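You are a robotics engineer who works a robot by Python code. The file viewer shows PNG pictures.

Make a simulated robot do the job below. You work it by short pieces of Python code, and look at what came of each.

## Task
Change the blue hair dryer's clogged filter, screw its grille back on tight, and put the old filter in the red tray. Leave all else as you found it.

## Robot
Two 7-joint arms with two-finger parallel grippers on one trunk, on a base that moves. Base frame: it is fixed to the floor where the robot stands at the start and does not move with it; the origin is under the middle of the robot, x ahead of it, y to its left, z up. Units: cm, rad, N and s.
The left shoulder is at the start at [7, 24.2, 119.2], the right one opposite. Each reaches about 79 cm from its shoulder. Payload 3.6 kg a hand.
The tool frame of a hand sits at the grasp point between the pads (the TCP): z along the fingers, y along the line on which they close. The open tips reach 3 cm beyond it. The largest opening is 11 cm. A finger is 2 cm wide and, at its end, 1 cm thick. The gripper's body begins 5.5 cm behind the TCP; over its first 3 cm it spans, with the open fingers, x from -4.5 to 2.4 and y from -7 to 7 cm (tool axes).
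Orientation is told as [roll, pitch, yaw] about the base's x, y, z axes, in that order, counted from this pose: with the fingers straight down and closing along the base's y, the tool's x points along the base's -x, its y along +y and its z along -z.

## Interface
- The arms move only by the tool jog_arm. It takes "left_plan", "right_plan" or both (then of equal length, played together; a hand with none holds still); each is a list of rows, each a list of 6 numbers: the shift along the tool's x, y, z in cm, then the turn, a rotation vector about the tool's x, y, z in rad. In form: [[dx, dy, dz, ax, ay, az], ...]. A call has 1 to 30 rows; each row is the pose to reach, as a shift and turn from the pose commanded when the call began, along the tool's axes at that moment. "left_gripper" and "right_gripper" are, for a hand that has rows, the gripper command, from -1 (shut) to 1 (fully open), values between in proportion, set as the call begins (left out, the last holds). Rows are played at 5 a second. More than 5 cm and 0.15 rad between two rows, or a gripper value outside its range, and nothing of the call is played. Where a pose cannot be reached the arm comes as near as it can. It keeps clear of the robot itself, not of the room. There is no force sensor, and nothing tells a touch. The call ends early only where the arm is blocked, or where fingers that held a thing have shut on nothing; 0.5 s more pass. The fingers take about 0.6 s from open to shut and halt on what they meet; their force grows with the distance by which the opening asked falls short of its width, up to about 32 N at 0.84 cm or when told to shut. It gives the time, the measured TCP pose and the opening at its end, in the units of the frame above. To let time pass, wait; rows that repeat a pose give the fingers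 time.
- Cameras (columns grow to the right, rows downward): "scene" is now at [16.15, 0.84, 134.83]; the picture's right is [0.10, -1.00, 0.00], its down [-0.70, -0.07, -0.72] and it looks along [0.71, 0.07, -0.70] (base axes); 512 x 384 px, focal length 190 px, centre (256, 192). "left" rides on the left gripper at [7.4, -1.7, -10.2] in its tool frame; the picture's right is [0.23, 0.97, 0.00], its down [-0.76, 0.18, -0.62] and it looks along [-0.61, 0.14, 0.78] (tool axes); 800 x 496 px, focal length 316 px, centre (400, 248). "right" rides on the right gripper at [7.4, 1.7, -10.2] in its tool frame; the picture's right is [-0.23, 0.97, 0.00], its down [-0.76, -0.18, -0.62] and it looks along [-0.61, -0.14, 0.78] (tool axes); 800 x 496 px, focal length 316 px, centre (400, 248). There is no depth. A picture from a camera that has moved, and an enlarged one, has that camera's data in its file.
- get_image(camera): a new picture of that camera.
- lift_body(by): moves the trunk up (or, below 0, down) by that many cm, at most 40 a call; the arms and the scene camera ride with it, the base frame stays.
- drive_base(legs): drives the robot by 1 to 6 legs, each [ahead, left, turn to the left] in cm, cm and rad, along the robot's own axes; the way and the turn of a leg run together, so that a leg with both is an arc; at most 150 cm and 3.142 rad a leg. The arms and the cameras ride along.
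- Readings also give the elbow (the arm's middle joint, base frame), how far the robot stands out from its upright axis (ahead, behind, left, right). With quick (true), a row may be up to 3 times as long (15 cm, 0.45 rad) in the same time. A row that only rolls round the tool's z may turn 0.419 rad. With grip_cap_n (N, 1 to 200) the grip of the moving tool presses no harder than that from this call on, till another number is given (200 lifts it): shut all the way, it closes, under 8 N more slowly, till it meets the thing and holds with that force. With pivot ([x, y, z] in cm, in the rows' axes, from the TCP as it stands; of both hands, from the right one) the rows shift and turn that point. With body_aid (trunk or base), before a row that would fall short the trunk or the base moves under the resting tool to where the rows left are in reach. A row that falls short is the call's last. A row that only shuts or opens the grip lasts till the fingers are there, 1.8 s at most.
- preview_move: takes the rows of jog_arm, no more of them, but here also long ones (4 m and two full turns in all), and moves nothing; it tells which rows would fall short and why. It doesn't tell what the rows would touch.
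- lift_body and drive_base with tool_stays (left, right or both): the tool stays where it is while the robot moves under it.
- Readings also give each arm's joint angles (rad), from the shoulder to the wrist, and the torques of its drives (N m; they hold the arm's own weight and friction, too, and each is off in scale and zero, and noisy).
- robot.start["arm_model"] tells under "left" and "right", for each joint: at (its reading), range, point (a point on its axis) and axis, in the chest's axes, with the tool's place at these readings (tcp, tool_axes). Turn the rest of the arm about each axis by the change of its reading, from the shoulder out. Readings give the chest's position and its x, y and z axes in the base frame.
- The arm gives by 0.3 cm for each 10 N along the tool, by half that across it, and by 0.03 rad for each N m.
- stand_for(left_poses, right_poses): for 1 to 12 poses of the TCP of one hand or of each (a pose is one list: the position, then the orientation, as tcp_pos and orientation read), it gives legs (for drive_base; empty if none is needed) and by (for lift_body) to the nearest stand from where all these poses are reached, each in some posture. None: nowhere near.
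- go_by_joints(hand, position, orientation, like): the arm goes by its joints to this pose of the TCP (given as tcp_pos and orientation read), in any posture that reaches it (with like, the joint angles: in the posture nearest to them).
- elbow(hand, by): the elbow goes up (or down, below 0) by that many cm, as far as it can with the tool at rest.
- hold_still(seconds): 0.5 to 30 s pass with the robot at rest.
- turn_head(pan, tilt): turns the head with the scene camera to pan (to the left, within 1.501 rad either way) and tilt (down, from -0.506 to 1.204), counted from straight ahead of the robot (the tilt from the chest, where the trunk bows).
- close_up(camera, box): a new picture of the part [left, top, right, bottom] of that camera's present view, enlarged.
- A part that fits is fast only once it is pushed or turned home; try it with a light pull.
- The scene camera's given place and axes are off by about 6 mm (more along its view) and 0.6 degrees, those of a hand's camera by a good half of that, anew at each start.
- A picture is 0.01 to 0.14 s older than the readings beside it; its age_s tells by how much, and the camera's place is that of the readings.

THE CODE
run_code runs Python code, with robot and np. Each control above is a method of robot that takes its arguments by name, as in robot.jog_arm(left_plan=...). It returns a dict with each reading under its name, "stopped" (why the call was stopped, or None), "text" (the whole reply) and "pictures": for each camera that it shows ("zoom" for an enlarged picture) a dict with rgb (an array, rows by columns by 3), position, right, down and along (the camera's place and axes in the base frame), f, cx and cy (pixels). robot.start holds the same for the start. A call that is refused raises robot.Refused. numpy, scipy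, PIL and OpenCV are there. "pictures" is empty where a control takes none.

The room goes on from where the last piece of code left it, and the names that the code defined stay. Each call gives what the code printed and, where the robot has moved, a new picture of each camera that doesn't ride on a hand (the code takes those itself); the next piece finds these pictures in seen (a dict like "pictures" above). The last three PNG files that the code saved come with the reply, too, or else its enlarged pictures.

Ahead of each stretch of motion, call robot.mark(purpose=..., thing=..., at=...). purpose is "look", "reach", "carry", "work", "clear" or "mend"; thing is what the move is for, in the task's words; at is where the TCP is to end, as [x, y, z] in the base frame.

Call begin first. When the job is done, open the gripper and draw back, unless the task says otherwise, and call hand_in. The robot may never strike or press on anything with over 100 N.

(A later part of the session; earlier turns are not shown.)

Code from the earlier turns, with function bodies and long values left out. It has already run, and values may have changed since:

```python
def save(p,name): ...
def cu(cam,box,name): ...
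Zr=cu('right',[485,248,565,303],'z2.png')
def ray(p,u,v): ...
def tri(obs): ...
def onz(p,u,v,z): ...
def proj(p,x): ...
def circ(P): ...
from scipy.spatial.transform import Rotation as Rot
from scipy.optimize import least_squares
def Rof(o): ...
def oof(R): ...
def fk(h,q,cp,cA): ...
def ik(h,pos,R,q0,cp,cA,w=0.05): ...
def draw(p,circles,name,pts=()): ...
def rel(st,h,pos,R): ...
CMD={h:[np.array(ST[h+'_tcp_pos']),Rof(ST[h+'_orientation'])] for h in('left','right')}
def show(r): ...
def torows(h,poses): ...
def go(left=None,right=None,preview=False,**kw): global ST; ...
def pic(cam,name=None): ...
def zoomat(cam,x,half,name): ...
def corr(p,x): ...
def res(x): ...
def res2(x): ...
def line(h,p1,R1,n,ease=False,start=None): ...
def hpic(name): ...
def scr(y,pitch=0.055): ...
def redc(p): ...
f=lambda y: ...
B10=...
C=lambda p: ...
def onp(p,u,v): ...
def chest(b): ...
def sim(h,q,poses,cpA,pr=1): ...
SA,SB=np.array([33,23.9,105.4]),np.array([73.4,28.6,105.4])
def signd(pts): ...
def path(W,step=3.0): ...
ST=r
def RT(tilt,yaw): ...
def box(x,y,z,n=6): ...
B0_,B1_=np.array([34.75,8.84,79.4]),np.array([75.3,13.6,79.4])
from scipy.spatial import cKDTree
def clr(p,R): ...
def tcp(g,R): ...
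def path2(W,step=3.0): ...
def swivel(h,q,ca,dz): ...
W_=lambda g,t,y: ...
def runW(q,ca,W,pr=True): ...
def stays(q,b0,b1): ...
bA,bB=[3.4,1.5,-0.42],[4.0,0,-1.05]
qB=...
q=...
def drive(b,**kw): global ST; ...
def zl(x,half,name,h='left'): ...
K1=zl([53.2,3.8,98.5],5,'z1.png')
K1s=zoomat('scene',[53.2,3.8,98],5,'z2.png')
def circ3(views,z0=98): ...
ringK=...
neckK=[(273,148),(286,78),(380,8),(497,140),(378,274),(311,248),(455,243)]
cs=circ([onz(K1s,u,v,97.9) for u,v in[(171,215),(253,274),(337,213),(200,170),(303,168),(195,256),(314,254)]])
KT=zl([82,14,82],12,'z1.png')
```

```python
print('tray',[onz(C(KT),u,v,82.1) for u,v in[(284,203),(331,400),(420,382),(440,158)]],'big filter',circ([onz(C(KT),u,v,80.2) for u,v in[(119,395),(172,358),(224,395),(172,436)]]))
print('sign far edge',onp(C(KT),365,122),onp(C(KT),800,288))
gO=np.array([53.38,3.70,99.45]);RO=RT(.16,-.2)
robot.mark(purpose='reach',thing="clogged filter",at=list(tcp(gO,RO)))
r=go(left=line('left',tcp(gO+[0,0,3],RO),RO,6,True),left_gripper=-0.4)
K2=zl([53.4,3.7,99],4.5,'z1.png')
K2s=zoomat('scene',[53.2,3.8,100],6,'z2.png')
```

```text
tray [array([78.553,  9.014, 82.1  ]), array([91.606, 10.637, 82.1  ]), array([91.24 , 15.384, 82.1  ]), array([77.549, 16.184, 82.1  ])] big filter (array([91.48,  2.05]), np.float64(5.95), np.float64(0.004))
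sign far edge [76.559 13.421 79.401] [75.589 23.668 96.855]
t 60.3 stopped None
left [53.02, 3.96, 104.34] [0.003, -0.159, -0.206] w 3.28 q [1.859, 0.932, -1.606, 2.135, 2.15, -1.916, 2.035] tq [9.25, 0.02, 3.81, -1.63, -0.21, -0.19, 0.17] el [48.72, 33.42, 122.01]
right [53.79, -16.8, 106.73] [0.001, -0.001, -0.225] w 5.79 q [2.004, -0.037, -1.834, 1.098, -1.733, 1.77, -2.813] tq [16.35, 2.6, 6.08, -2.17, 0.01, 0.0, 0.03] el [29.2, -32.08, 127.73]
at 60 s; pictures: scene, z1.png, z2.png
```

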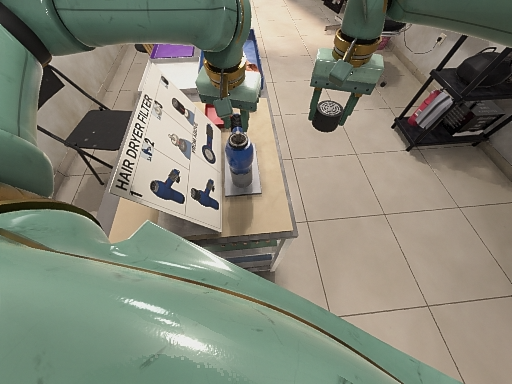

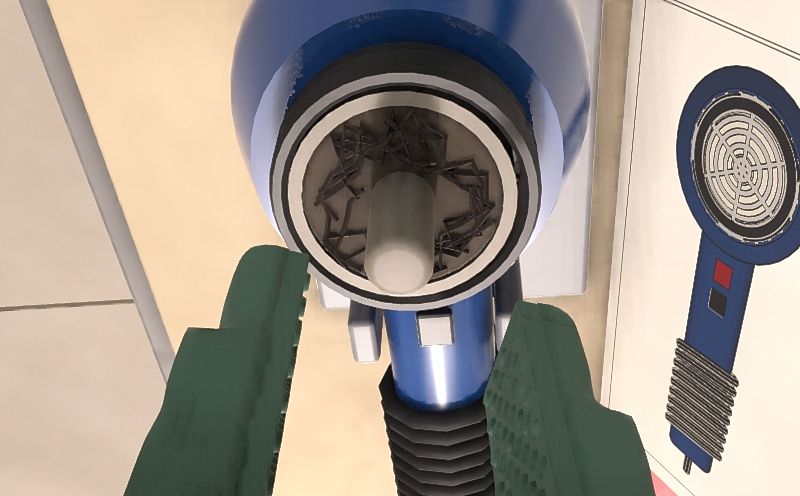

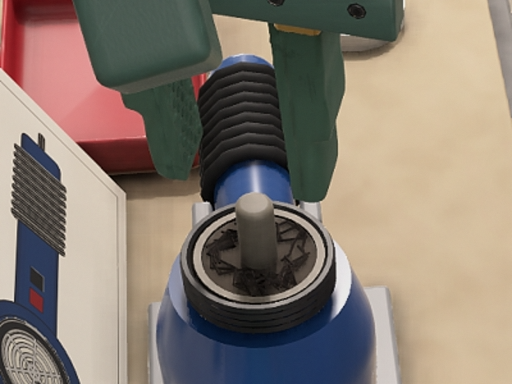

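```python
ringK2=[(288,200),(300,148),(340,106),(400,91),(460,106),(503,146),(518,198),(503,255),(462,293),(400,306),(335,281),(300,245)]
x,e=circ3([(C(K2),ringK2),(C(K1),ringK)]);print(x,e,circ([onz(C(K2),u,v,97.95) for u,v in ringK2]))
assert np.linalg.norm(x[:2]-gO[:2])<0.3 and abs(x[2]-97.95)<0.3
r=go(left=line('left',tcp(gO,RO),RO,3,True))
r=go(left=[tuple(CMD['left'])],left_gripper=-1,grip_cap_n=20)
K3=zl([53.4,3.7,99],4.5,'z0.png')
SEAT=np.array(r['left_tcp_pos'])
if 0.7<r['left_grip_width']<1.5:
    robot.mark(purpose='carry',thing="clogged filter",at=[83,15,84])
    r=go(left=line('left',tcp(gO+[0,0,2.5],RO),RO,3))
    K4=zl([53.4,3.7,99],6,'z1.png')
    K4s=zoomat('scene',[53.2,3.8,98],8,'z2.png')
```

```text
[53.387  3.808 98.128  2.213] 0.13887883482964858 (array([53.5 ,  3.92]), np.float64(4.53), np.float64(0.037))
t 61.7 stopped None
left [53.08, 3.86, 101.49] [0.003, -0.157, -0.206] w 3.28 q [1.782, 0.934, -1.618, 2.142, 2.047, -1.864, 2.019] tq [9.86, -0.02, 3.81, -1.23, -0.26, -0.23, 0.19] el [48.95, 33.28, 120.47]
right [53.79, -16.79, 106.73] [0.001, -0.001, -0.225] w 5.79 q [2.004, -0.037, -1.834, 1.098, -1.733, 1.77, -2.813] tq [16.65, 2.75, 5.75, -2.48, -0.1, 0.02, 0.01] el [29.2, -32.08, 127.73]
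t 62.9 stopped None
left [53.08, 3.81, 101.54] [0.005, -0.162, -0.201] w 1.12 q [1.785, 0.932, -1.621, 2.143, 2.044, -1.866, 2.032] tq [9.93, -0.41, 3.65, -1.04, -0.4, -0.34, 0.23] el [48.64, 33.37, 120.5]
right [53.78, -16.8, 106.73] [0.001, -0.001, -0.225] w 5.79 q [2.004, -0.037, -1.834, 1.098, -1.733, 1.77, -2.813] tq [16.46, 2.66, 5.89, -2.58, -0.12, 0.01, 0.01] el [29.2, -32.08, 127.73]
t 63.9 stopped None
left [53.02, 3.94, 103.92] [0.005, -0.162, -0.201] w 1.12 q [1.85, 0.929, -1.613, 2.136, 2.128, -1.906, 2.044] tq [9.68, -0.96, 3.63, -1.8, -0.31, -0.31, 0.23] el [48.73, 33.34, 122.12]
right [53.78, -16.79, 106.73] [0.001, -0.001, -0.225] w 5.79 q [2.004, -0.037, -1.834, 1.098, -1.733, 1.77, -2.813] tq [15.96, 2.87, 5.92, -2.21, -0.09, 0.02, 0.03] el [29.2, -32.08, 127.73]
at 64 s; pictures: scene, z0.png, z1.png, z2.png
```

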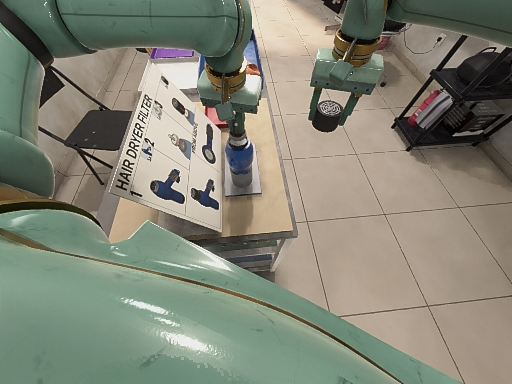

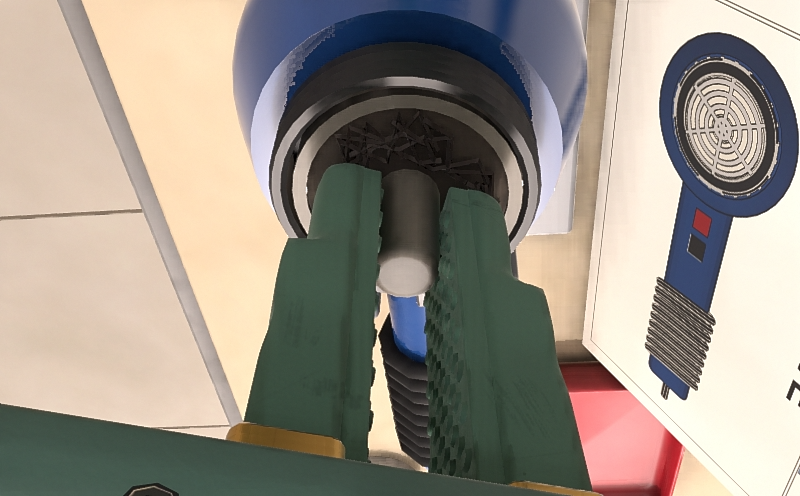

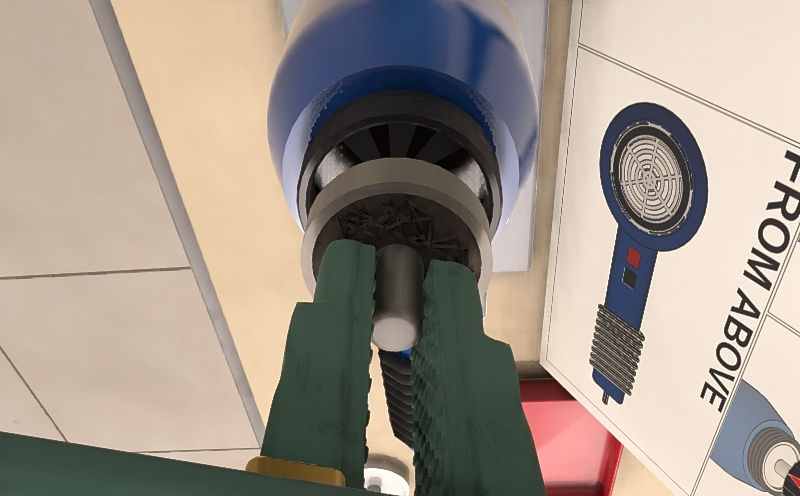

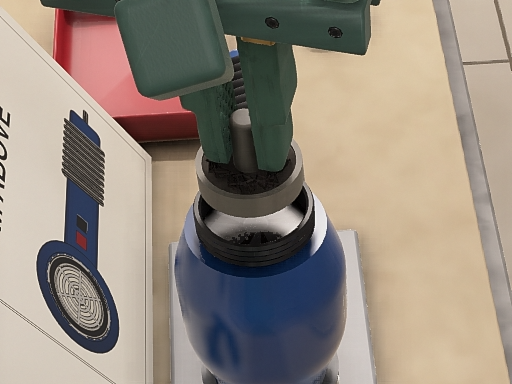

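```python
def chest(b):
    x,y,th=b;Rz=Rot.from_euler('z',th).as_matrix()
    return Rz@np.array([5.2,0,119.4])+[x,y,0],(Rz@np.array(robot.start['chest axes']).T).T
def base():
    a_=ST['chest axes'][1];th=np.arctan2(-a_[0],a_[1]);c_=ST['chest position']
    return np.array([c_[0]-5.2*np.cos(th),c_[1]-5.2*np.sin(th),th])
def CA(): return np.array(ST['chest position']),np.array(ST['chest axes'])
def drive(b,**kw):
    global ST
    x,y,th=base();d=b[2]-th
    v=Rot.from_euler('z',-th-d/2).as_matrix()[:2,:2]@(np.array(b[:2])-[x,y])/np.sinc(d/2/np.pi)
    r=robot.drive_base(legs=[[round(float(v[0]),2),round(float(v[1]),2),round(float(d),3)]],**kw);ST=r
    for h in('left','right'):CMD[h]=[np.array(r[h+'_tcp_pos']),Rof(r[h+'_orientation'])]
    show(r);print(base(),r['robot x, y, heading'],r['chest position'],r['stands out'])
    if r['stopped']:print(r['text'])
    return r
print(base())
bB=[2.0,0,-1.05]
q=runW(ST['left_joint angles'],CA(),[W_([70,9.5,102],.16,-.1)]);q=stays(q,base(),bB)
runW(q,chest(bB),[W_([82,13.5,98],.16,-.05),W_([84,14.6,82],.16,-.05),W_([83,14,98],.16,-.05),W_([78,11,110],.22,-.1)])
robot.mark(purpose='carry',thing="clogged filter",at=[83.7,14.6,84])
r=go(left=line('left',*W_([70,9.5,102],.16,-.1),6))
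if not r['stopped']:
    r=drive(bB,tool_stays='left')
K5=zl([82,14,82],12,'z1.png')
pic('left','l.png');
```

```text
[ 3.768  1.634 -0.423]
  [ 69.7   9.5 104. ] [ 1.76  0.91 -1.52  1.5   2.07 -1.89  1.52] [ 49.  33. 120.] err 0.0 arm 14.3 hand 10.7 5.7
  [ 81.7  13.5 100. ] [ 1.88  1.78 -1.7   1.21  1.99 -1.74  0.97] [ 52.  24. 118.] err 0.0 arm 12.6 hand 8.2 5.2
  [83.7 14.6 84. ] [ 1.61  1.5  -2.28  0.83  2.41 -0.99  0.43] [ 56.  17. 117.] err 0.0 arm 12.2 hand 2.9 2.7
  [ 82.7  14.  100. ] [ 1.93  1.75 -1.74  1.13  1.99 -1.75  0.92] [ 52.  24. 118.] err 0.0 arm 12.3 hand 4.3 2.9
  [ 77.6  11.  112. ] [ 1.94  1.81 -1.35  1.46  2.17 -2.29  1.36] [ 51.  25. 119.] err 0.0 arm 12.7 hand 9.5 11.4
t 65.6 stopped None
left [69.71, 9.7, 103.82] [0.003, -0.162, -0.1] w 1.12 q [1.756, 0.916, -1.525, 1.513, 2.068, -1.892, 1.524] tq [11.32, 0.2, 4.16, -0.83, -0.3, -0.04, 0.23] el [49.09, 32.84, 120.37]
right [53.8, -16.8, 106.73] [0.001, 0.001, -0.225] w 5.79 q [2.005, -0.037, -1.834, 1.098, -1.733, 1.77, -2.813] tq [16.39, 2.61, 5.72, -3.12, -0.06, 0.07, 0.01] el [29.2, -32.08, 127.73]
t 70.9 stopped None
left [69.53, 10.67, 104.01] [0.0, -0.16, -0.084] w 1.12 q [1.761, 2.032, -1.478, 1.868, 2.108, -1.943, 1.408] tq [0.82, -0.08, 4.3, -0.69, -0.23, -0.24, 0.23] el [45.9, 30.88, 118.76]
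right [32.61, -43.74, 106.56] [0.002, -0.002, -0.836] w 5.79 q [2.007, -0.035, -1.834, 1.098, -1.733, 1.772, -2.813] tq [16.65, 1.72, 5.69, -2.44, -0.05, 0.0, 0.04] el [3.58, -42.3, 127.39]
[ 2.067 -0.034 -1.033] [1.86, -0.3, -1.035] [4.73, -4.5, 119.44] [58.7, 31.5, 67.9, 29.8]
at 71 s; pictures: scene, z1.png, l.png
```

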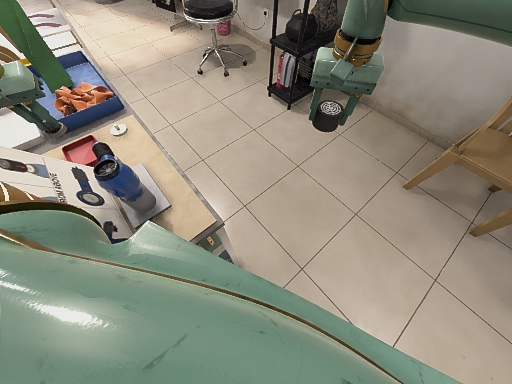

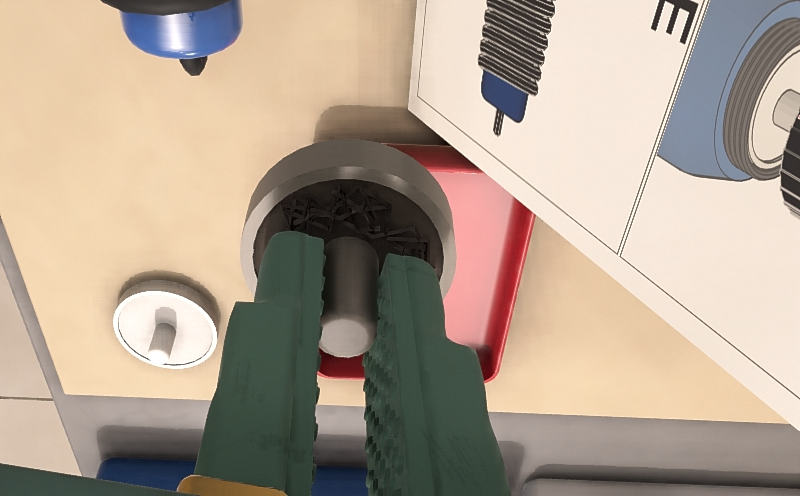

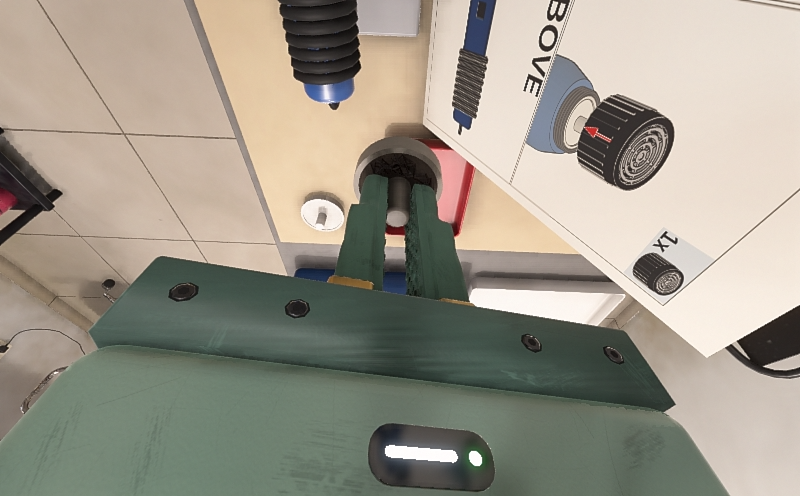

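```python
print('sign bottom far',tri([(C(K5),409,108),(C(KT),365,122),(C(Fright),247,371)]))
print('sign grid end',tri([(C(K5),619,256),(C(KT),625,199)]))
Lf=pic('left');Lf['h']='left';Lf['st']=ST
print('top far',onp(C(Lf),707,357))
print('handle tip',tri([(C(K5),194,74),(C(KT),224,174)]))
print('mat corner',tri([(C(K5),64,394),(C(Zr),110,475)]))
print('big filter',circ3([(C(K5),[(113,320),(160,290),(218,335),(172,368),(130,353),(200,304)]),(C(KT),[(119,395),(172,358),(224,395),(172,436)]),(C(Zr),[(271,280),(295,222),(350,183),(420,168),(490,185),(522,235),(495,292),(360,345),(300,327)])],80))
print('tray',[onz(C(K5),u,v,82.0) for u,v in[(320,378),(494,384),(535,220),(450,170)]])
W=[W_([82,13.5,99],.16,-.05),W_([84.5,14.6,88],.16,-.05),W_([84.5,14.6,82],.16,-.05)]
SB=np.array([74.8,28.7,105.4]);B1_=np.array([76.4,13.5,79.4])
SG=np.array([(B0_+(B1_-B0_)*s_)*(1-t)+(SA+(SB-SA)*s_)*t for s_ in np.linspace(0,1,50) for t in np.linspace(0,1,35)]);TS=cKDTree(SG)
runW(ST['left_joint angles'],CA(),W)
go(left=W,preview=True)
```

```text
sign bottom far (array([77.38, 14.02, 77.23]), [0.07, 0.39, 0.41])
sign grid end (array([72.79, 18.95, 94.28]), [0.09, 0.09])
top far [ 74.607  28.618 105.382]
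handle tip (array([70.89,  5.95, 91.17]), [0.12, 0.12])
mat corner (array([98.05, -4.44, 79.87]), [0.09, 0.09])
big filter (array([90.586,  2.382, 80.897,  2.957]), np.float64(0.3247179311391877))
tray [array([91.771, 11.484, 82.   ]), array([90.52 , 21.475, 82.   ]), array([79.538, 20.337, 82.   ]), array([77.643, 15.784, 82.   ])]
  [ 81.7  13.5 101. ] [ 1.83  1.75 -1.63  1.21  2.01 -1.77  0.99] [ 52.  25. 119.] err 0.0 arm 13.1 hand 7.9 5.7
  [84.2 14.6 90. ] [ 1.69  1.59 -1.99  0.92  2.15 -1.25  0.63] [ 54.  21. 118.] err 0.0 arm 12.8 hand 4.7 4.2
  [84.2 14.6 84. ] [ 1.48  1.46 -2.14  0.78  2.42 -1.01  0.43] [ 56.  17. 116.] err 0.0 arm 12.5 hand 2.8 3.1
every row is in reach
at 71 s; pictures: scene
```

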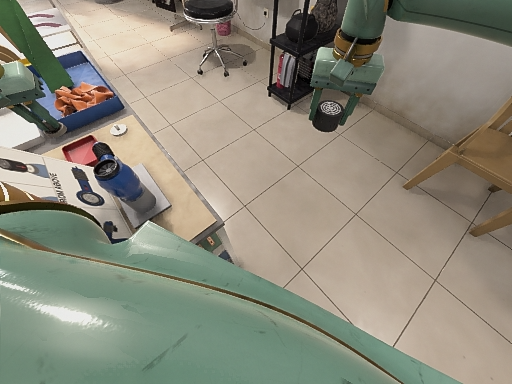

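```python
from scipy.interpolate import PchipInterpolator
from scipy.spatial.transform import Slerp
def smooth(h,W,step=3.0,rnd=True):
    W=[tuple(CMD[h])]+list(W);P=np.array([w[0] for w in W]);s_=np.r_[0,np.cumsum(np.linalg.norm(np.diff(P,axis=0),axis=1))]
    f=PchipInterpolator(s_,P);sl=Slerp(s_,Rot.from_matrix([w[1] for w in W]))
    n=max(2,int(np.ceil(s_[-1]/step))+1)
    while True:
        v=np.ones(n);v[0]=.6;v[-1]=.4
        if n>4:v[-2]=.75
        t=np.minimum(np.cumsum(v)/v.sum()*s_[-1],s_[-1]);Rs=sl(np.r_[0,t]);X=f(np.r_[0,t])
        if (Rs[:-1].inv()*Rs[1:]).magnitude().max()<.14 and np.linalg.norm(np.diff(X,axis=0),axis=1).max()<4.6:break
        n+=1
    return [(X[i],Rs[i].as_matrix()) for i in range(1,n+1)]
P=smooth('left',[W_([81,13.3,98],.16,-.05),W_([84.5,14.6,86.5],.16,-.05)])
print(np.min([clr(*x) for x in P],axis=0),len(P))
r=go(left=P)
K6=pic('left','l.png');K6['h']='left';K6['st']=ST
cu('scene',[0,70,170,220],'z2.png');
```

```text
[4.5 3.6] 10
t 73.3 stopped None
left [84.2, 14.53, 88.61] [0.002, -0.156, -0.053] w 1.12 q [1.625, 1.555, -2.033, 0.883, 2.217, -1.178, 0.576] tq [4.58, 2.23, 2.41, -3.11, -0.23, -0.07, 0.23] el [54.77, 19.99, 118.05]
right [32.63, -43.74, 106.56] [0.002, -0.002, -0.836] w 5.79 q [1.995, -0.037, -1.836, 1.094, -1.735, 1.765, -2.813] tq [16.44, 2.32, 5.71, -2.45, 0.01, 0.02, -0.01] el [3.63, -42.0, 127.38]
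at 73 s; pictures: scene, l.png, z2.png
```

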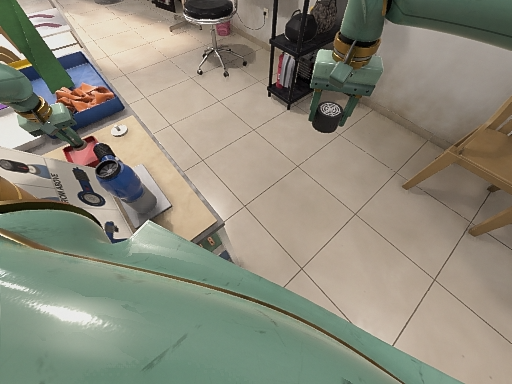

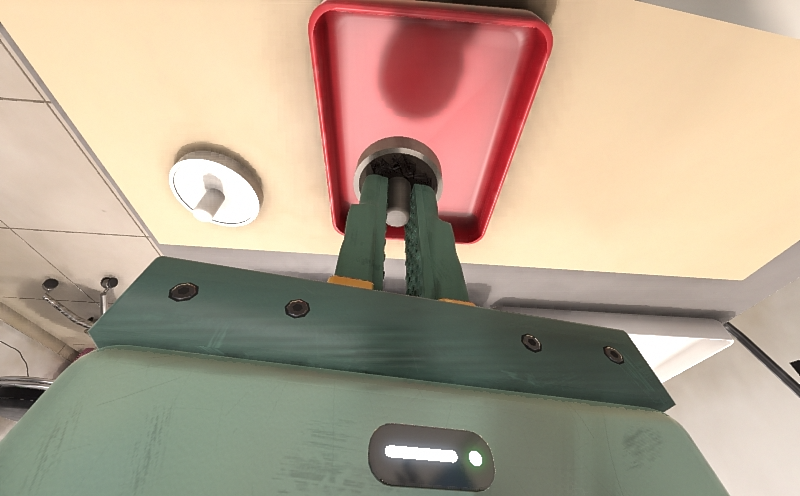

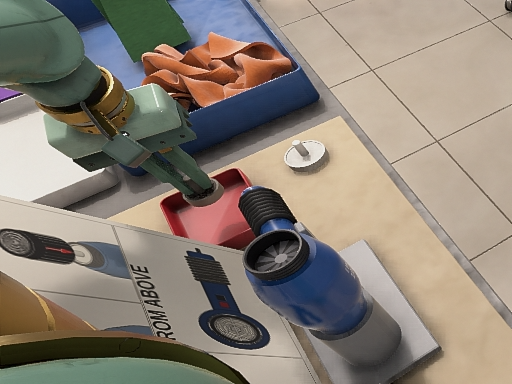

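```python
print('mat corner',tri([(C(K5),64,394),(C(K6),159,244)]),tri([(C(K5),64,394),(C(K6),159,244),(C(Zr),110,475)]))
K7=cu('left',[140,125,300,255],'z1.png');K7['h']='left';K7['st']=ST
print('big stem tip',tri([(C(K5),159,358),(C(K6),202,214)]))
print('tray far left',tri([(C(K5),494,382),(C(K6),476,241)]))
print('tray',[onz(C(K6),u,v,82.0) for u,v in[(310,10),(552,22),(478,243),(334,234)]])
K8=cu('left',[290,0,580,260],'z2.png');K8['h']='left';K8['st']=ST
```

```text
mat corner (array([99.6 , -4.97, 78.75]), [0.09, 0.09]) (array([98.67, -4.43, 79.42]), [0.22, 0.19, 0.18])
big stem tip (array([91.72,  2.26, 82.  ]), [0.02, 0.02])
tray far left (array([91.65, 21.92, 80.69]), [0.02, 0.02])
tray [array([78.831,  9.94 , 82.   ]), array([77.438, 19.846, 82.   ]), array([90.602, 21.505, 82.   ]), array([91.798, 11.206, 82.   ])]
at 73 s; pictures: z1.png, z2.png
```

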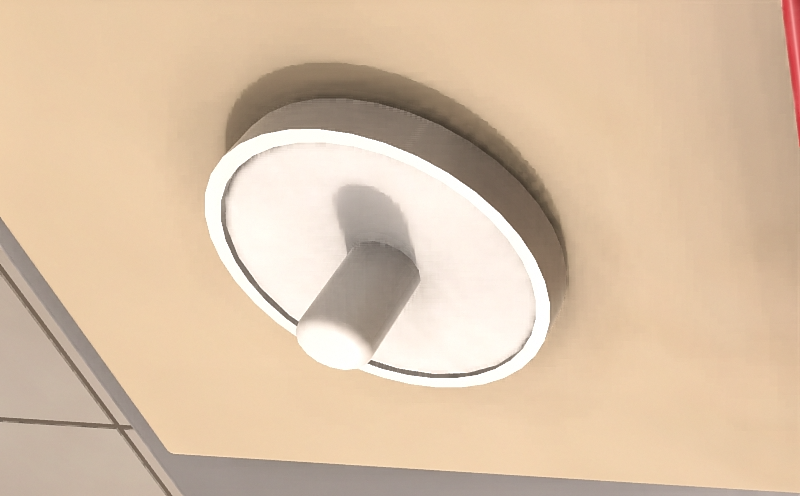

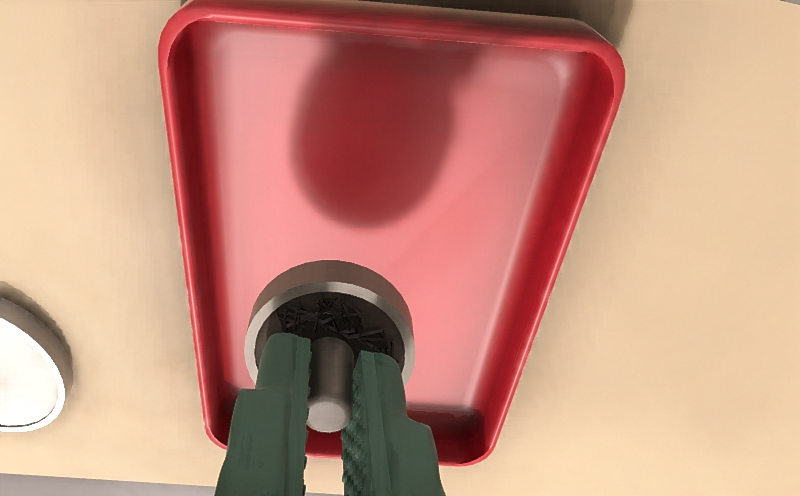

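```python
bigK7=[(205,205),(222,155),(300,129),(400,152),(490,212),(550,305),(530,360),(450,387),(380,375),(260,303)]
print(circ3([(C(K7),bigK7),(C(K5),[(113,320),(160,290),(218,335),(172,368),(130,353),(200,304)])],80))
r=go(left=line('left',*W_([84.5,14.7,81.9],.16,-.05),4,True))
K9=cu('left',[290,0,580,260],'z1.png');K9['h']='left';K9['st']=ST
cu('scene',[30,110,130,185],'z2.png');
```

```text
(array([91.76 ,  2.252, 79.841,  3.045]), np.float64(0.17160196358975321))
t 74.6 stopped None
left [84.1, 14.72, 83.73] [0.0, -0.157, -0.053] w 1.12 q [1.428, 1.445, -2.103, 0.763, 2.442, -1.004, 0.407] tq [4.38, 4.85, 1.21, -4.67, -0.1, -0.15, 0.16] el [55.61, 17.32, 116.34]
right [32.61, -43.74, 106.56] [0.002, -0.002, -0.836] w 5.79 q [1.995, -0.037, -1.836, 1.094, -1.735, 1.765, -2.812] tq [16.26, 2.38, 5.92, -2.26, -0.06, -0.04, 0.04] el [3.63, -42.0, 127.38]
at 75 s; pictures: scene, z1.png, z2.png
```

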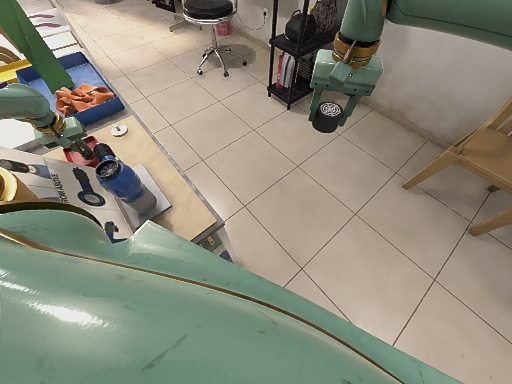

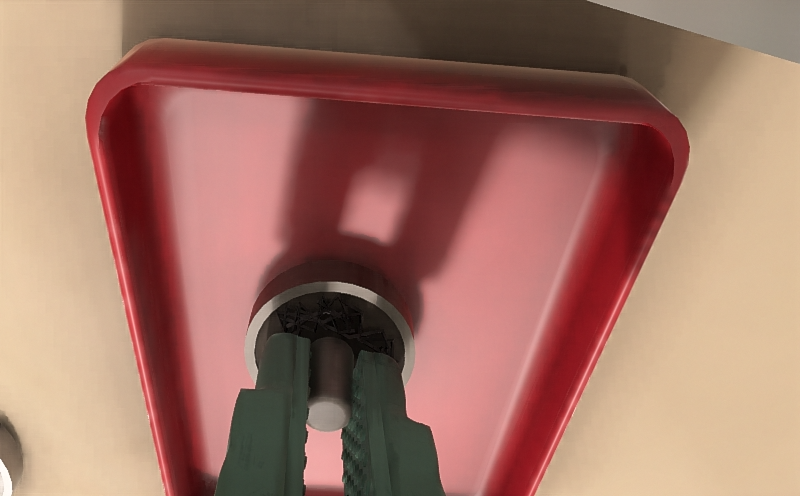

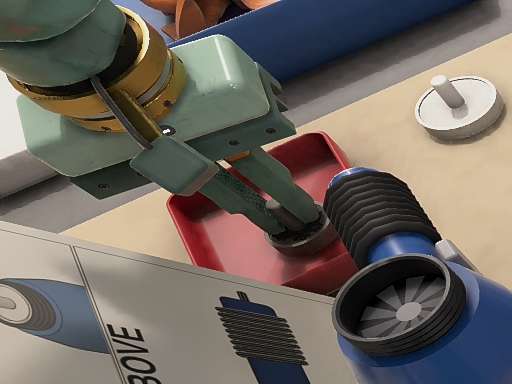

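```python
robot.mark(purpose='clear',thing="clogged filter",at=[78,11,112])
r=go(left=[tuple(CMD['left'])],left_gripper=-0.42)
K10=cu('left',[290,0,580,260],'z0.png')
assert r['left_grip_width']>2.5
robot.mark(purpose='reach',thing="new filter",at=[75.5,41.3,83.5])
P=smooth('left',[W_([84.5,14.6,87],.16,-.05),W_([83,13.8,98],.17,-.05),W_([78.5,11.2,110.5],.24,-.08)],step=3.5)
print(np.min([clr(*x) for x in P],axis=0),len(P))
r=go(left=P)
assert not r['stopped']
K11=zl([84,14,81],12,'z1.png')
r=drive([1.0,10,-0.75])
K12=pic('left','l.png');K12['h']='left';K12['st']=ST
```

```text
t 75.1 stopped None
left [84.15, 14.69, 83.77] [0.002, -0.156, -0.053] w 3.18 q [1.428, 1.443, -2.103, 0.759, 2.443, -1.007, 0.407] tq [4.76, 4.91, 1.25, -4.48, -0.18, -0.02, 0.2] el [55.61, 17.32, 116.34]
right [32.62, -43.74, 106.55] [0.002, -0.002, -0.836] w 5.79 q [1.995, -0.037, -1.836, 1.094, -1.735, 1.765, -2.812] tq [16.22, 2.77, 5.8, -2.48, -0.04, 0.01, 0.01] el [3.63, -42.0, 127.38]
[3.7 3.3] 10
t 77.6 stopped None
left [78.01, 11.3, 112.41] [-0.003, -0.242, -0.08] w 3.18 q [1.829, 1.799, -1.258, 1.459, 2.154, -2.232, 1.346] tq [3.07, -1.45, 3.62, 0.14, -0.31, 0.02, 0.19] el [50.82, 25.91, 119.66]
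right [32.65, -43.75, 106.52] [0.002, -0.001, -0.836] w 5.79 q [2.007, -0.035, -1.834, 1.1, -1.733, 1.772, -2.813] tq [16.75, 3.27, 5.82, -2.61, 0.0, 0.09, -0.09] el [3.95, -42.23, 127.29]
t 79.5 stopped None
left [70.69, 41.79, 112.47] [-0.003, -0.239, 0.199] w 3.18 q [1.827, 1.799, -1.26, 1.457, 2.152, -2.231, 1.344] tq [2.52, -1.94, 3.78, -0.11, -0.26, -0.22, 0.23] el [40.45, 48.12, 119.45]
right [42.28, -23.55, 106.6] [0.001, 0.0, -0.556] w 5.79 q [2.007, -0.035, -1.834, 1.098, -1.733, 1.773, -2.813] tq [15.84, 3.0, 5.89, -2.59, 0.05, 0.09, -0.01] el [14.21, -30.33, 127.24]
[ 0.963  9.933 -0.752] [0.82, 10.21, -0.754] [4.76, 6.38, 119.27] [58.8, 30.2, 75.0, 29.9]
at 79 s; pictures: scene, z0.png, z1.png, l.png
```

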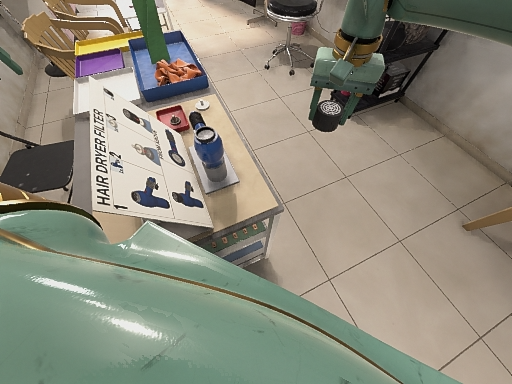

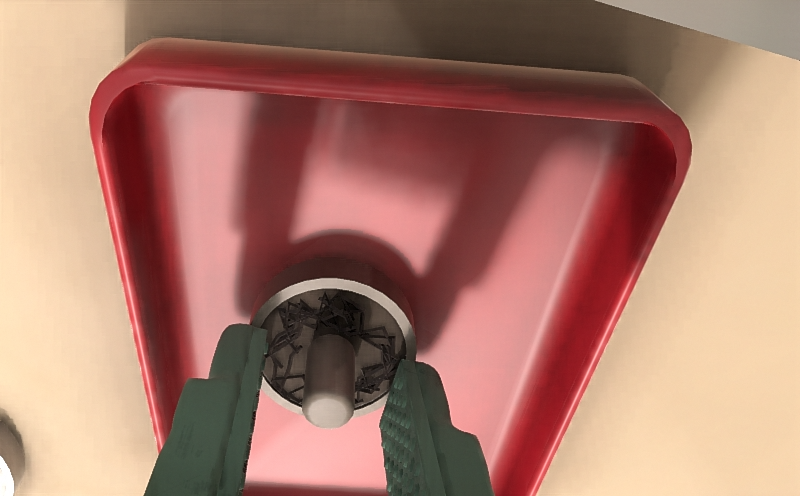

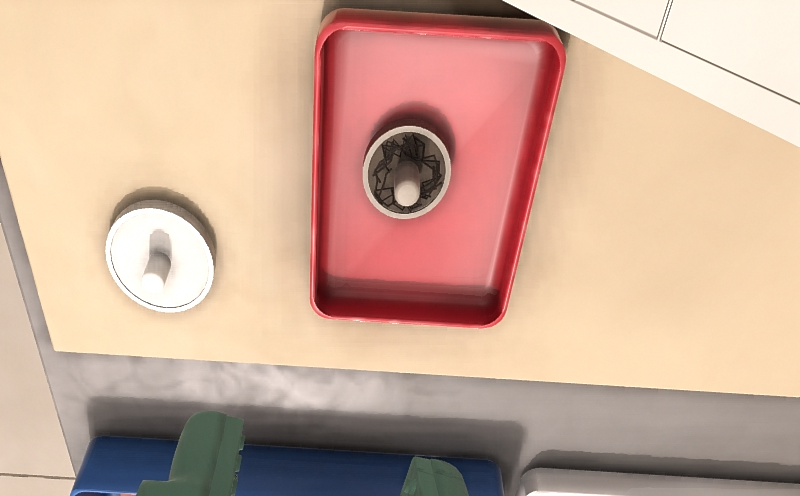

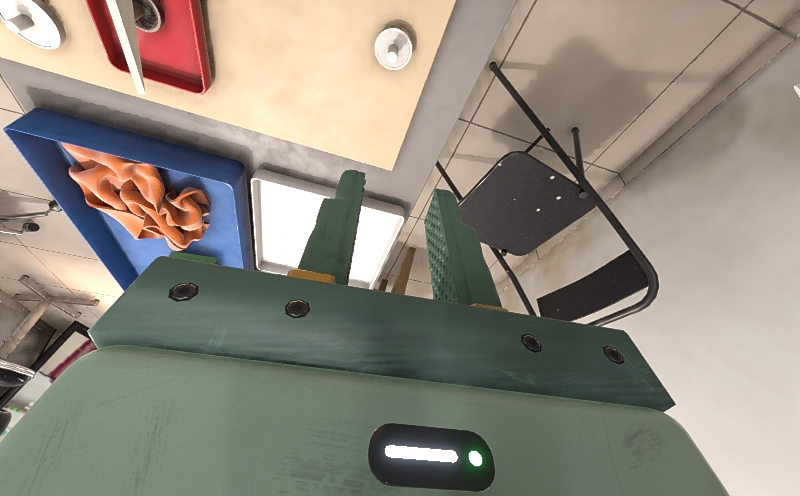

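```python
N1=zl([76,41.4,80.5],4,'z1.png')
nf=onz(C(K12),393,49,80.1);print(nf)
RN=RT(.24,.2)
W=[W_([nf[0]-1,nf[1]+.7,97],.24,.2),W_([nf[0],nf[1],85.3],.24,.2)]
runW(ST['left_joint angles'],CA(),W+[W_([nf[0],nf[1],81.6],.24,.2)])
P=smooth('left',W,step=3.5);print(np.min([clr(*x) for x in P],axis=0),len(P))
go(left=P+[W_([nf[0],nf[1],81.6],.24,.2)],preview=True)
assert np.linalg.norm(nf[:2]-[76,41.4])<1.5
r=go(left=P)
N2=zl([nf[0],nf[1],81],4.5,'z2.png')
```

```text
[76.014 41.834 80.1  ]
  [74.5 42.4 98.9] [ 1.79  1.76 -1.68  1.31  1.91 -1.58  0.99] [ 42.  48. 118.] err 0.0 arm 15.4 hand 5.8 28.8
  [75.5 41.7 87.2] [ 1.65  1.61 -2.01  1.16  1.94 -1.06  0.81] [ 45.  45. 118.] err 0.0 arm 12.5 hand 5.3 25.3
  [75.5 41.7 83.5] [ 1.57  1.53 -2.09  1.08  2.02 -0.9   0.72] [ 46.  43. 117.] err 0.0 arm 12.6 hand 7.6 25.1
[ 5.5 25.3] 9
every row is in reach
t 81.6 stopped None
left [75.58, 41.81, 87.17] [-0.003, -0.239, 0.199] w 3.18 q [1.525, 1.609, -1.89, 1.157, 1.95, -1.051, 0.798] tq [4.54, 4.06, 3.1, -2.32, -0.31, -0.07, 0.22] el [44.83, 44.6, 118.01]
right [42.29, -23.5, 106.62] [0.001, 0.0, -0.556] w 5.79 q [2.009, -0.035, -1.834, 1.1, -1.733, 1.773, -2.813] tq [16.45, 1.84, 5.27, -2.65, -0.04, 0.02, 0.09] el [14.21, -30.33, 127.24]
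at 82 s; pictures: scene, z1.png, z2.png
```

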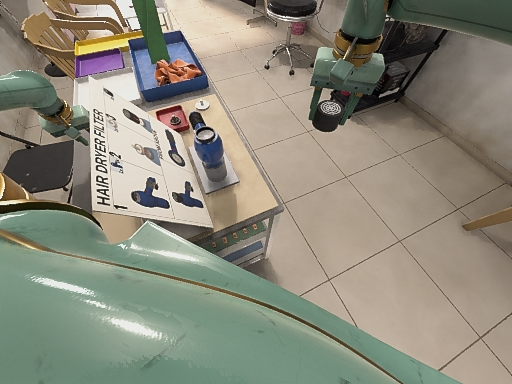

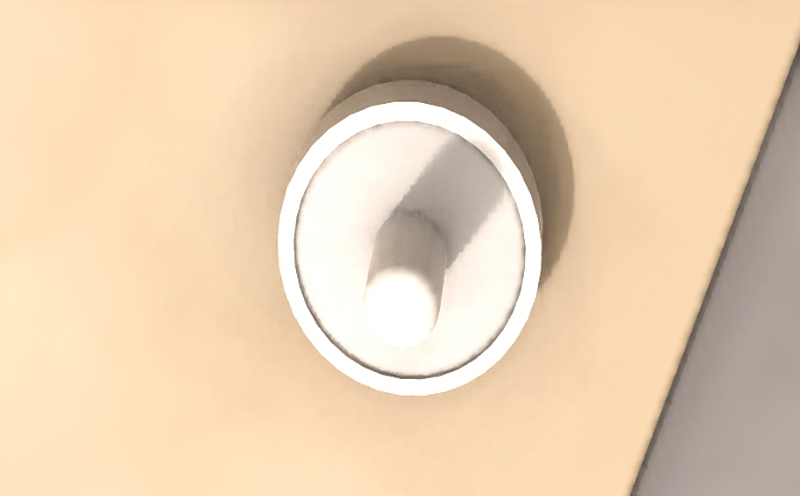

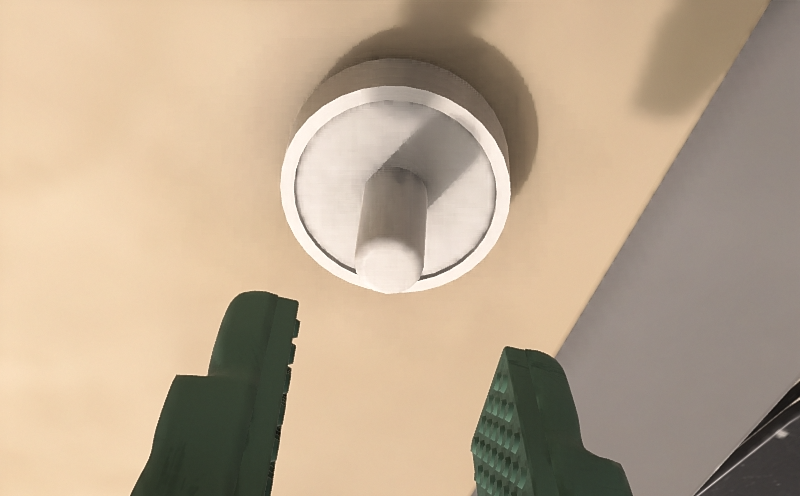

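```python
rN1=[(278,245),(294,175),(340,120),(405,101),(470,120),(522,175),(541,250),(525,320),(480,376),(412,395),(345,376),(296,320)]
rN2=[(281,188),(294,138),(335,99),(392,86),(450,99),(495,140),(510,190),(496,242),(455,279),(420,291),(335,275),(296,238)]
x,e=circ3([(C(N2),rN2),(C(N1),rN1)],80);print(x,e)
for z in(79.9,80.1,80.3):print(z,circ([onz(C(N2),u,v,z) for u,v in rN2]),circ([onz(C(N1),u,v,z) for u,v in rN1]))
def ring_at(p,uv,D):
    z0=p['position'][2]-10;c_,d_,_=circ([onz(p,u,v,z0)*1000 for u,v in uv]);c_=np.r_[c_/1000,z0]
    return p['position']+(c_-p['position'])*D/(d_/1000)
print(ring_at(C(N2),rN2,4.4),ring_at(C(K2),ringK2,4.4),ring_at(C(K1),ringK,4.4))
```

```text
[76.375 41.991 79.265  2.263] 0.06156143115625268
79.9 (array([75.97, 41.87]), np.float64(4.4), np.float64(0.008)) (array([76.17, 41.93]), np.float64(4.41), np.float64(0.014))
80.1 (array([75.85, 41.83]), np.float64(4.34), np.float64(0.008)) (array([76.1 , 41.91]), np.float64(4.39), np.float64(0.013))
80.3 (array([75.72, 41.78]), np.float64(4.29), np.float64(0.008)) (array([76.03, 41.89]), np.float64(4.37), np.float64(0.013))
[75.972 41.869 79.892] [53.222  3.936 98.401] [53.407  3.683 97.937]
at 82 s; pictures: none, as the robot has not moved
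```

```python
gN=np.array([75.98,41.82,81.45])
robot.mark(purpose='reach',thing="new filter",at=list(tcp(gN,RN)))
r=go(left=line('left',tcp(gN,RN),RN,3,True))
r=go(left=[tuple(CMD['left'])],left_gripper=-1)
def lp(name):
    z=cu('left',[310,95,490,245],name);z['h']='left';z['st']=ST;return z
N3=lp('z1.png');PICK=np.array(r['left_tcp_pos'])
assert 0.8<r['left_grip_width']<1.4
robot.mark(purpose='carry',thing="new filter",at=[52.9,3.9,101.5])
W=[W_([75.8,42,88],.24,.2),W_([72,41.5,104],.24,.2),W_([67,35,111.5],.24,.1),W_([60,19,111.5],.24,-.1),W_([54.3,6,107.5],.24,-.3),W_([53.4,3.8,103.2],.24,-.3)]
runW(ST['left_joint angles'],CA(),W)
P=smooth('left',W,step=3.8);print(np.min([clr(*x) for x in P],axis=0),len(P))
FP=np.array([[2.2*np.cos(t),2.2*np.sin(t),-2.6] for t in np.linspace(0,6.28,16)])
print('filter to sign',min(TS.query(p+2*R[:,2]+FP)[0].min() for p,R in P))
go(left=P,preview=True)
```

```text
t 82.6 stopped None
left [75.62, 41.79, 83.25] [-0.003, -0.239, 0.199] w 3.18 q [1.429, 1.527, -1.96, 1.072, 2.028, -0.892, 0.71] tq [4.92, 5.68, 2.47, -2.97, -0.3, 0.04, 0.23] el [46.58, 43.02, 117.14]
right [42.3, -23.51, 106.61] [0.001, 0.0, -0.556] w 5.79 q [2.009, -0.035, -1.834, 1.1, -1.733, 1.773, -2.813] tq [16.37, 2.23, 6.01, -2.62, -0.05, 0.03, -0.02] el [14.21, -30.33, 127.24]
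t 84.2 stopped None
left [75.55, 41.91, 83.26] [-0.002, -0.241, 0.201] w 1.11 q [1.428, 1.529, -1.958, 1.072, 2.03, -0.895, 0.709] tq [4.47, 4.84, 2.27, -3.19, -0.22, 0.12, 0.18] el [46.58, 43.02, 117.14]
right [42.28, -23.5, 106.62] [0.001, 0.0, -0.556] w 5.79 q [2.007, -0.035, -1.834, 1.1, -1.733, 1.773, -2.813] tq [16.13, 2.98, 5.74, -2.25, -0.1, 0.03, 0.04] el [14.21, -30.33, 127.24]
  [75.3 41.9 89.9] [ 1.56  1.66 -1.81  1.21  1.92 -1.17  0.86] [ 44.  46. 118.] err 0.0 arm 12.7 hand 6.0 25.4
  [ 71.5  41.4 105.9] [ 1.67  1.84 -1.37  1.49  2.02 -1.86  1.18] [ 40.  49. 120.] err 0.0 arm 13.9 hand 5.1 26.2
  [ 66.5  35.  113.4] [ 1.62  1.84 -1.09  1.75  2.29 -2.22  1.53] [ 40.  49. 121.] err 0.0 arm 16.0 hand 5.9 28.8
  [ 59.5  19.  113.4] [ 1.54  1.59 -0.94  2.1   2.47 -2.37  2.02] [ 45.  44. 120.] err 0.0 arm 15.3 hand 4.9 18.3
  [ 53.8   6.1 109.4] [ 1.52  1.22 -1.03  2.21  2.39 -2.38  2.27] [ 52.  35. 118.] err 0.0 arm 13.6 hand 8.0 11.2
  [ 52.9   3.9 105.1] [ 1.39  1.16 -1.03  2.23  2.21 -2.29  2.27] [ 52.  33. 116.] err 0.0 arm 11.9 hand 14.5 6.9
[4.9 6.9] 20
filter to sign 3.516729809679648
every row is in reach
at 84 s; pictures: scene, z1.png
```

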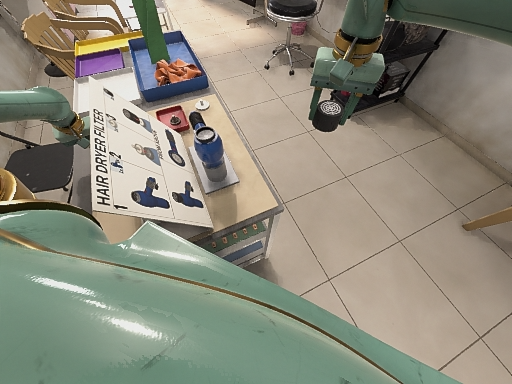

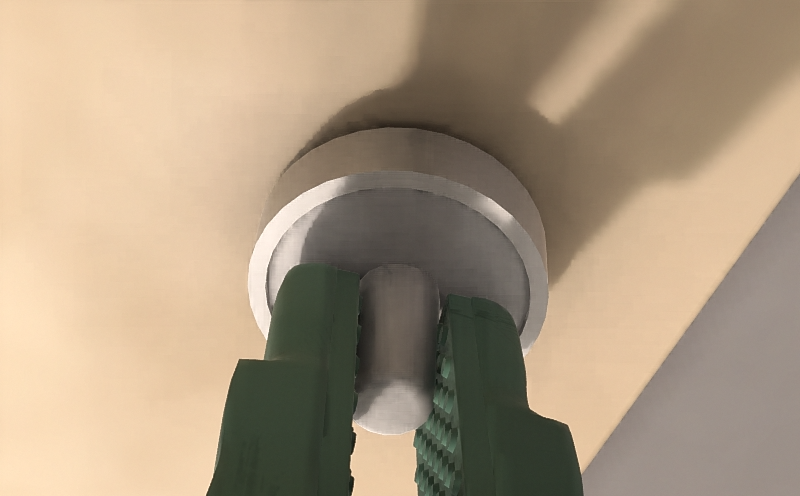

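```python
W=[W_([75.8,42,88],.24,.2),W_([72,41.5,104],.24,.2),W_([67,35,112.3],.24,.1),W_([60,19,112.3],.24,-.1),W_([54.3,6,107.5],.24,-.25),W_([53.4,3.8,103.2],.24,-.25)]
r=go(left=smooth('left',W,step=3.8))
N4=lp('z1.png')
N5=zl([53.4,3.7,99],5,'z2.png')
N5s=zoomat('scene',[53.2,3.8,99],6,'z3.png')
```

```text
t 88.8 stopped None
left [53.07, 3.9, 104.89] [0.002, -0.241, -0.249] w 1.11 q [1.388, 1.15, -1.033, 2.229, 2.21, -2.309, 2.332] tq [7.96, 3.15, 3.57, -0.95, -0.3, -0.3, 0.16] el [52.28, 32.79, 115.7]
right [42.28, -23.51, 106.62] [0.001, 0.0, -0.556] w 5.79 q [2.007, -0.035, -1.834, 1.098, -1.733, 1.772, -2.813] tq [16.25, 2.83, 5.66, -2.65, -0.1, -0.02, 0.06] el [14.21, -30.33, 127.24]
at 89 s; pictures: scene, z1.png, z2.png, z3.png
```

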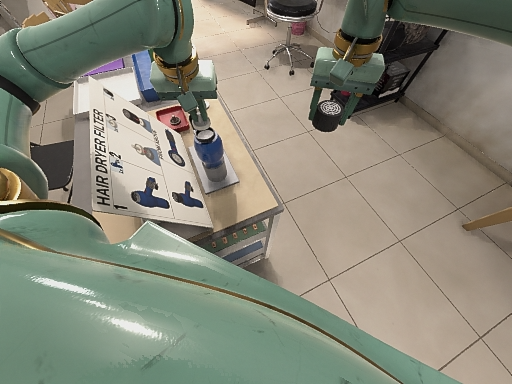

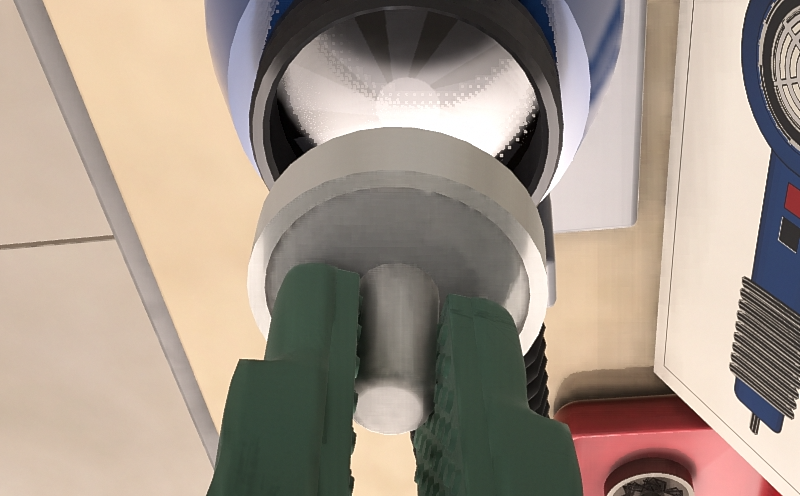

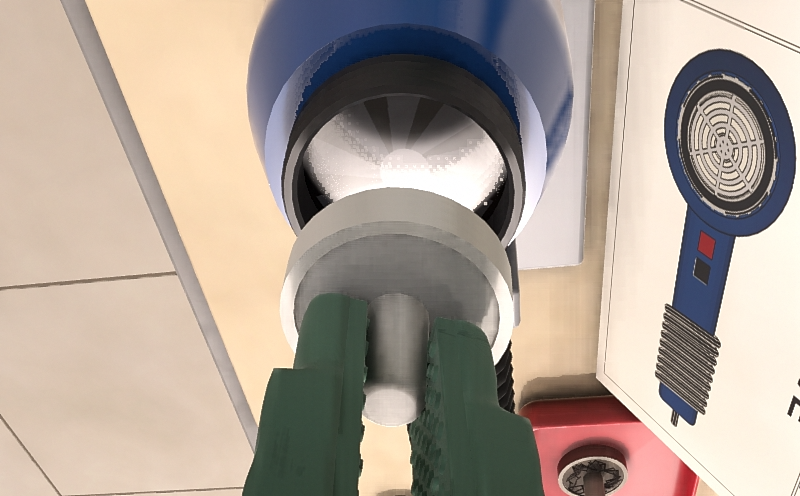

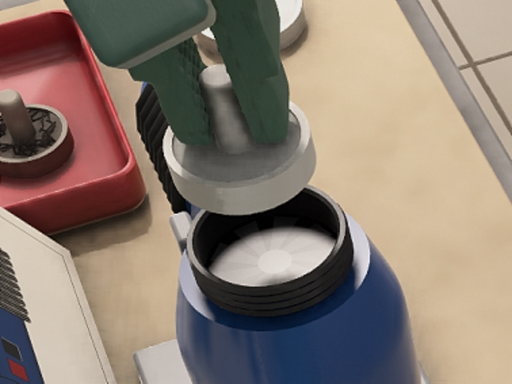

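```python
rN4=[(248,280),(258,238),(290,201),(340,177),(395,171),(450,180),(500,205),(535,247),(547,295),(540,332),(256,320)]
fc=ring_at(C(N4),rN4,4.41);print('filter',fc,'g',np.array(ST['left_tcp_pos'])+2*Rof(ST['left_orientation'])[:,2])
nk=[(298,182),(305,148),(330,117),(365,99),(405,93),(445,101),(480,124),(502,158),(507,190),(502,216),(303,210)]
nc=ring_at(C(N5),nk,4.73);print('neck',nc)
nk2=[(281,200),(295,143),(337,99),(400,84),(463,98),(512,143),(529,200),(512,258),(470,295)]
print('old neck K2',ring_at(C(K2),nk2,4.73))
fs=ring_at(N5s,[(163,146),(175,169),(205,181),(240,181),(280,169),(305,148),(311,128),(300,108)],4.41);ns=ring_at(N5s,[(192,245),(205,271),(240,286),(280,283),(320,263),(340,232),(332,205),(310,190),(202,217)],4.73)
print('scene',fs,ns,fs-ns)
N6=zl([53.4,3.7,98.5],3.3,'tmp.png');N6['rgb']=(255*(N6['rgb']/255.)**0.55).astype('uint8')
draw(C(N6),[(nc,4.73/2),(fc,2.205),(fc-[0,0,1],2.205)],'z1.png');save(N6,'z2.png')
```

```text
filter [ 53.638   3.954 101.418] g [ 53.534   3.786 102.948]
neck [53.901  3.86  96.781]
old neck K2 [53.316  3.958 98.236]
scene [ 54.264   4.033 100.581] [54.029  4.053 96.817] [ 0.235 -0.02   3.764]
at 89 s; pictures: tmp.png, z1.png, z2.png
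```

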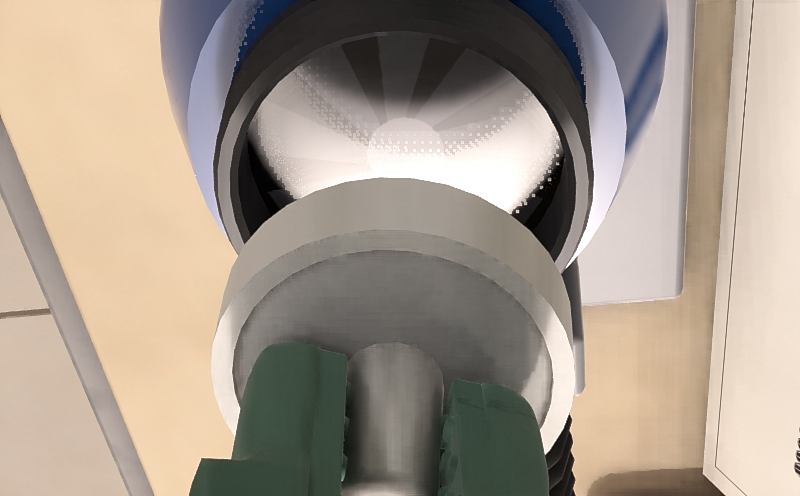

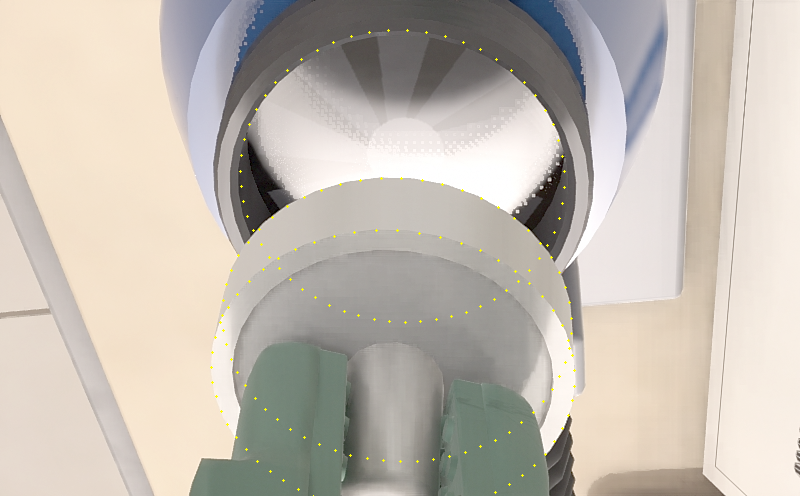

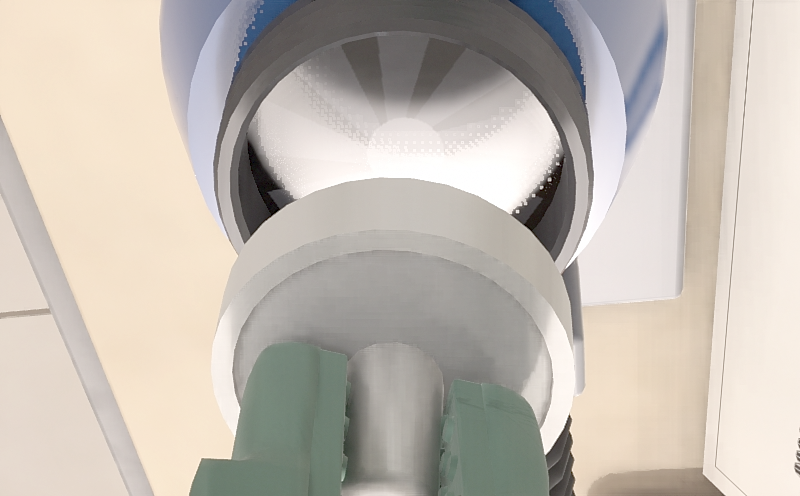

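```python
nk=[(231,190),(240,135),(275,80),(330,42),(400,30),(470,44),(530,88),(565,145),(574,190),(566,236),(238,228)]
nc=ring_at(C(N6),nk,4.73);print('neck',nc,'filter',fc,fc-nc)
draw(C(N6),[(nc,4.73/2),(nc,5.1/2)],'z1.png')
# reference: old filter gripped in its seat
rK3=[(293,185),(304,145),(342,108),(400,95),(462,109),(508,150),(523,197),(516,230),(299,220)]
print('old seat',ring_at(C(K3),rK3,4.41))
# same-scale check in the scene picture
for dz in(3.0,3.3,3.6):
    z0=100.58
    print(dz,circ([onz(N5s,u,v,z0-dz) for u,v in [(192,245),(205,271),(240,286),(280,283),(320,263),(340,232),(332,205),(310,190),(202,217)]]),fs)
```

```text
neck [53.428  3.911 97.775] filter [ 53.638   3.954 101.418] [0.209 0.043 3.643]
old seat [53.305  4.007 98.196]
3.0 (array([53.16,  4.02]), np.float64(4.63), np.float64(0.031)) [ 54.264   4.033 100.581]
3.3 (array([53.5 ,  4.04]), np.float64(4.67), np.float64(0.032)) [ 54.264   4.033 100.581]
3.6 (array([53.84,  4.05]), np.float64(4.71), np.float64(0.032)) [ 54.264   4.033 100.581]
at 89 s; pictures: z1.png
```

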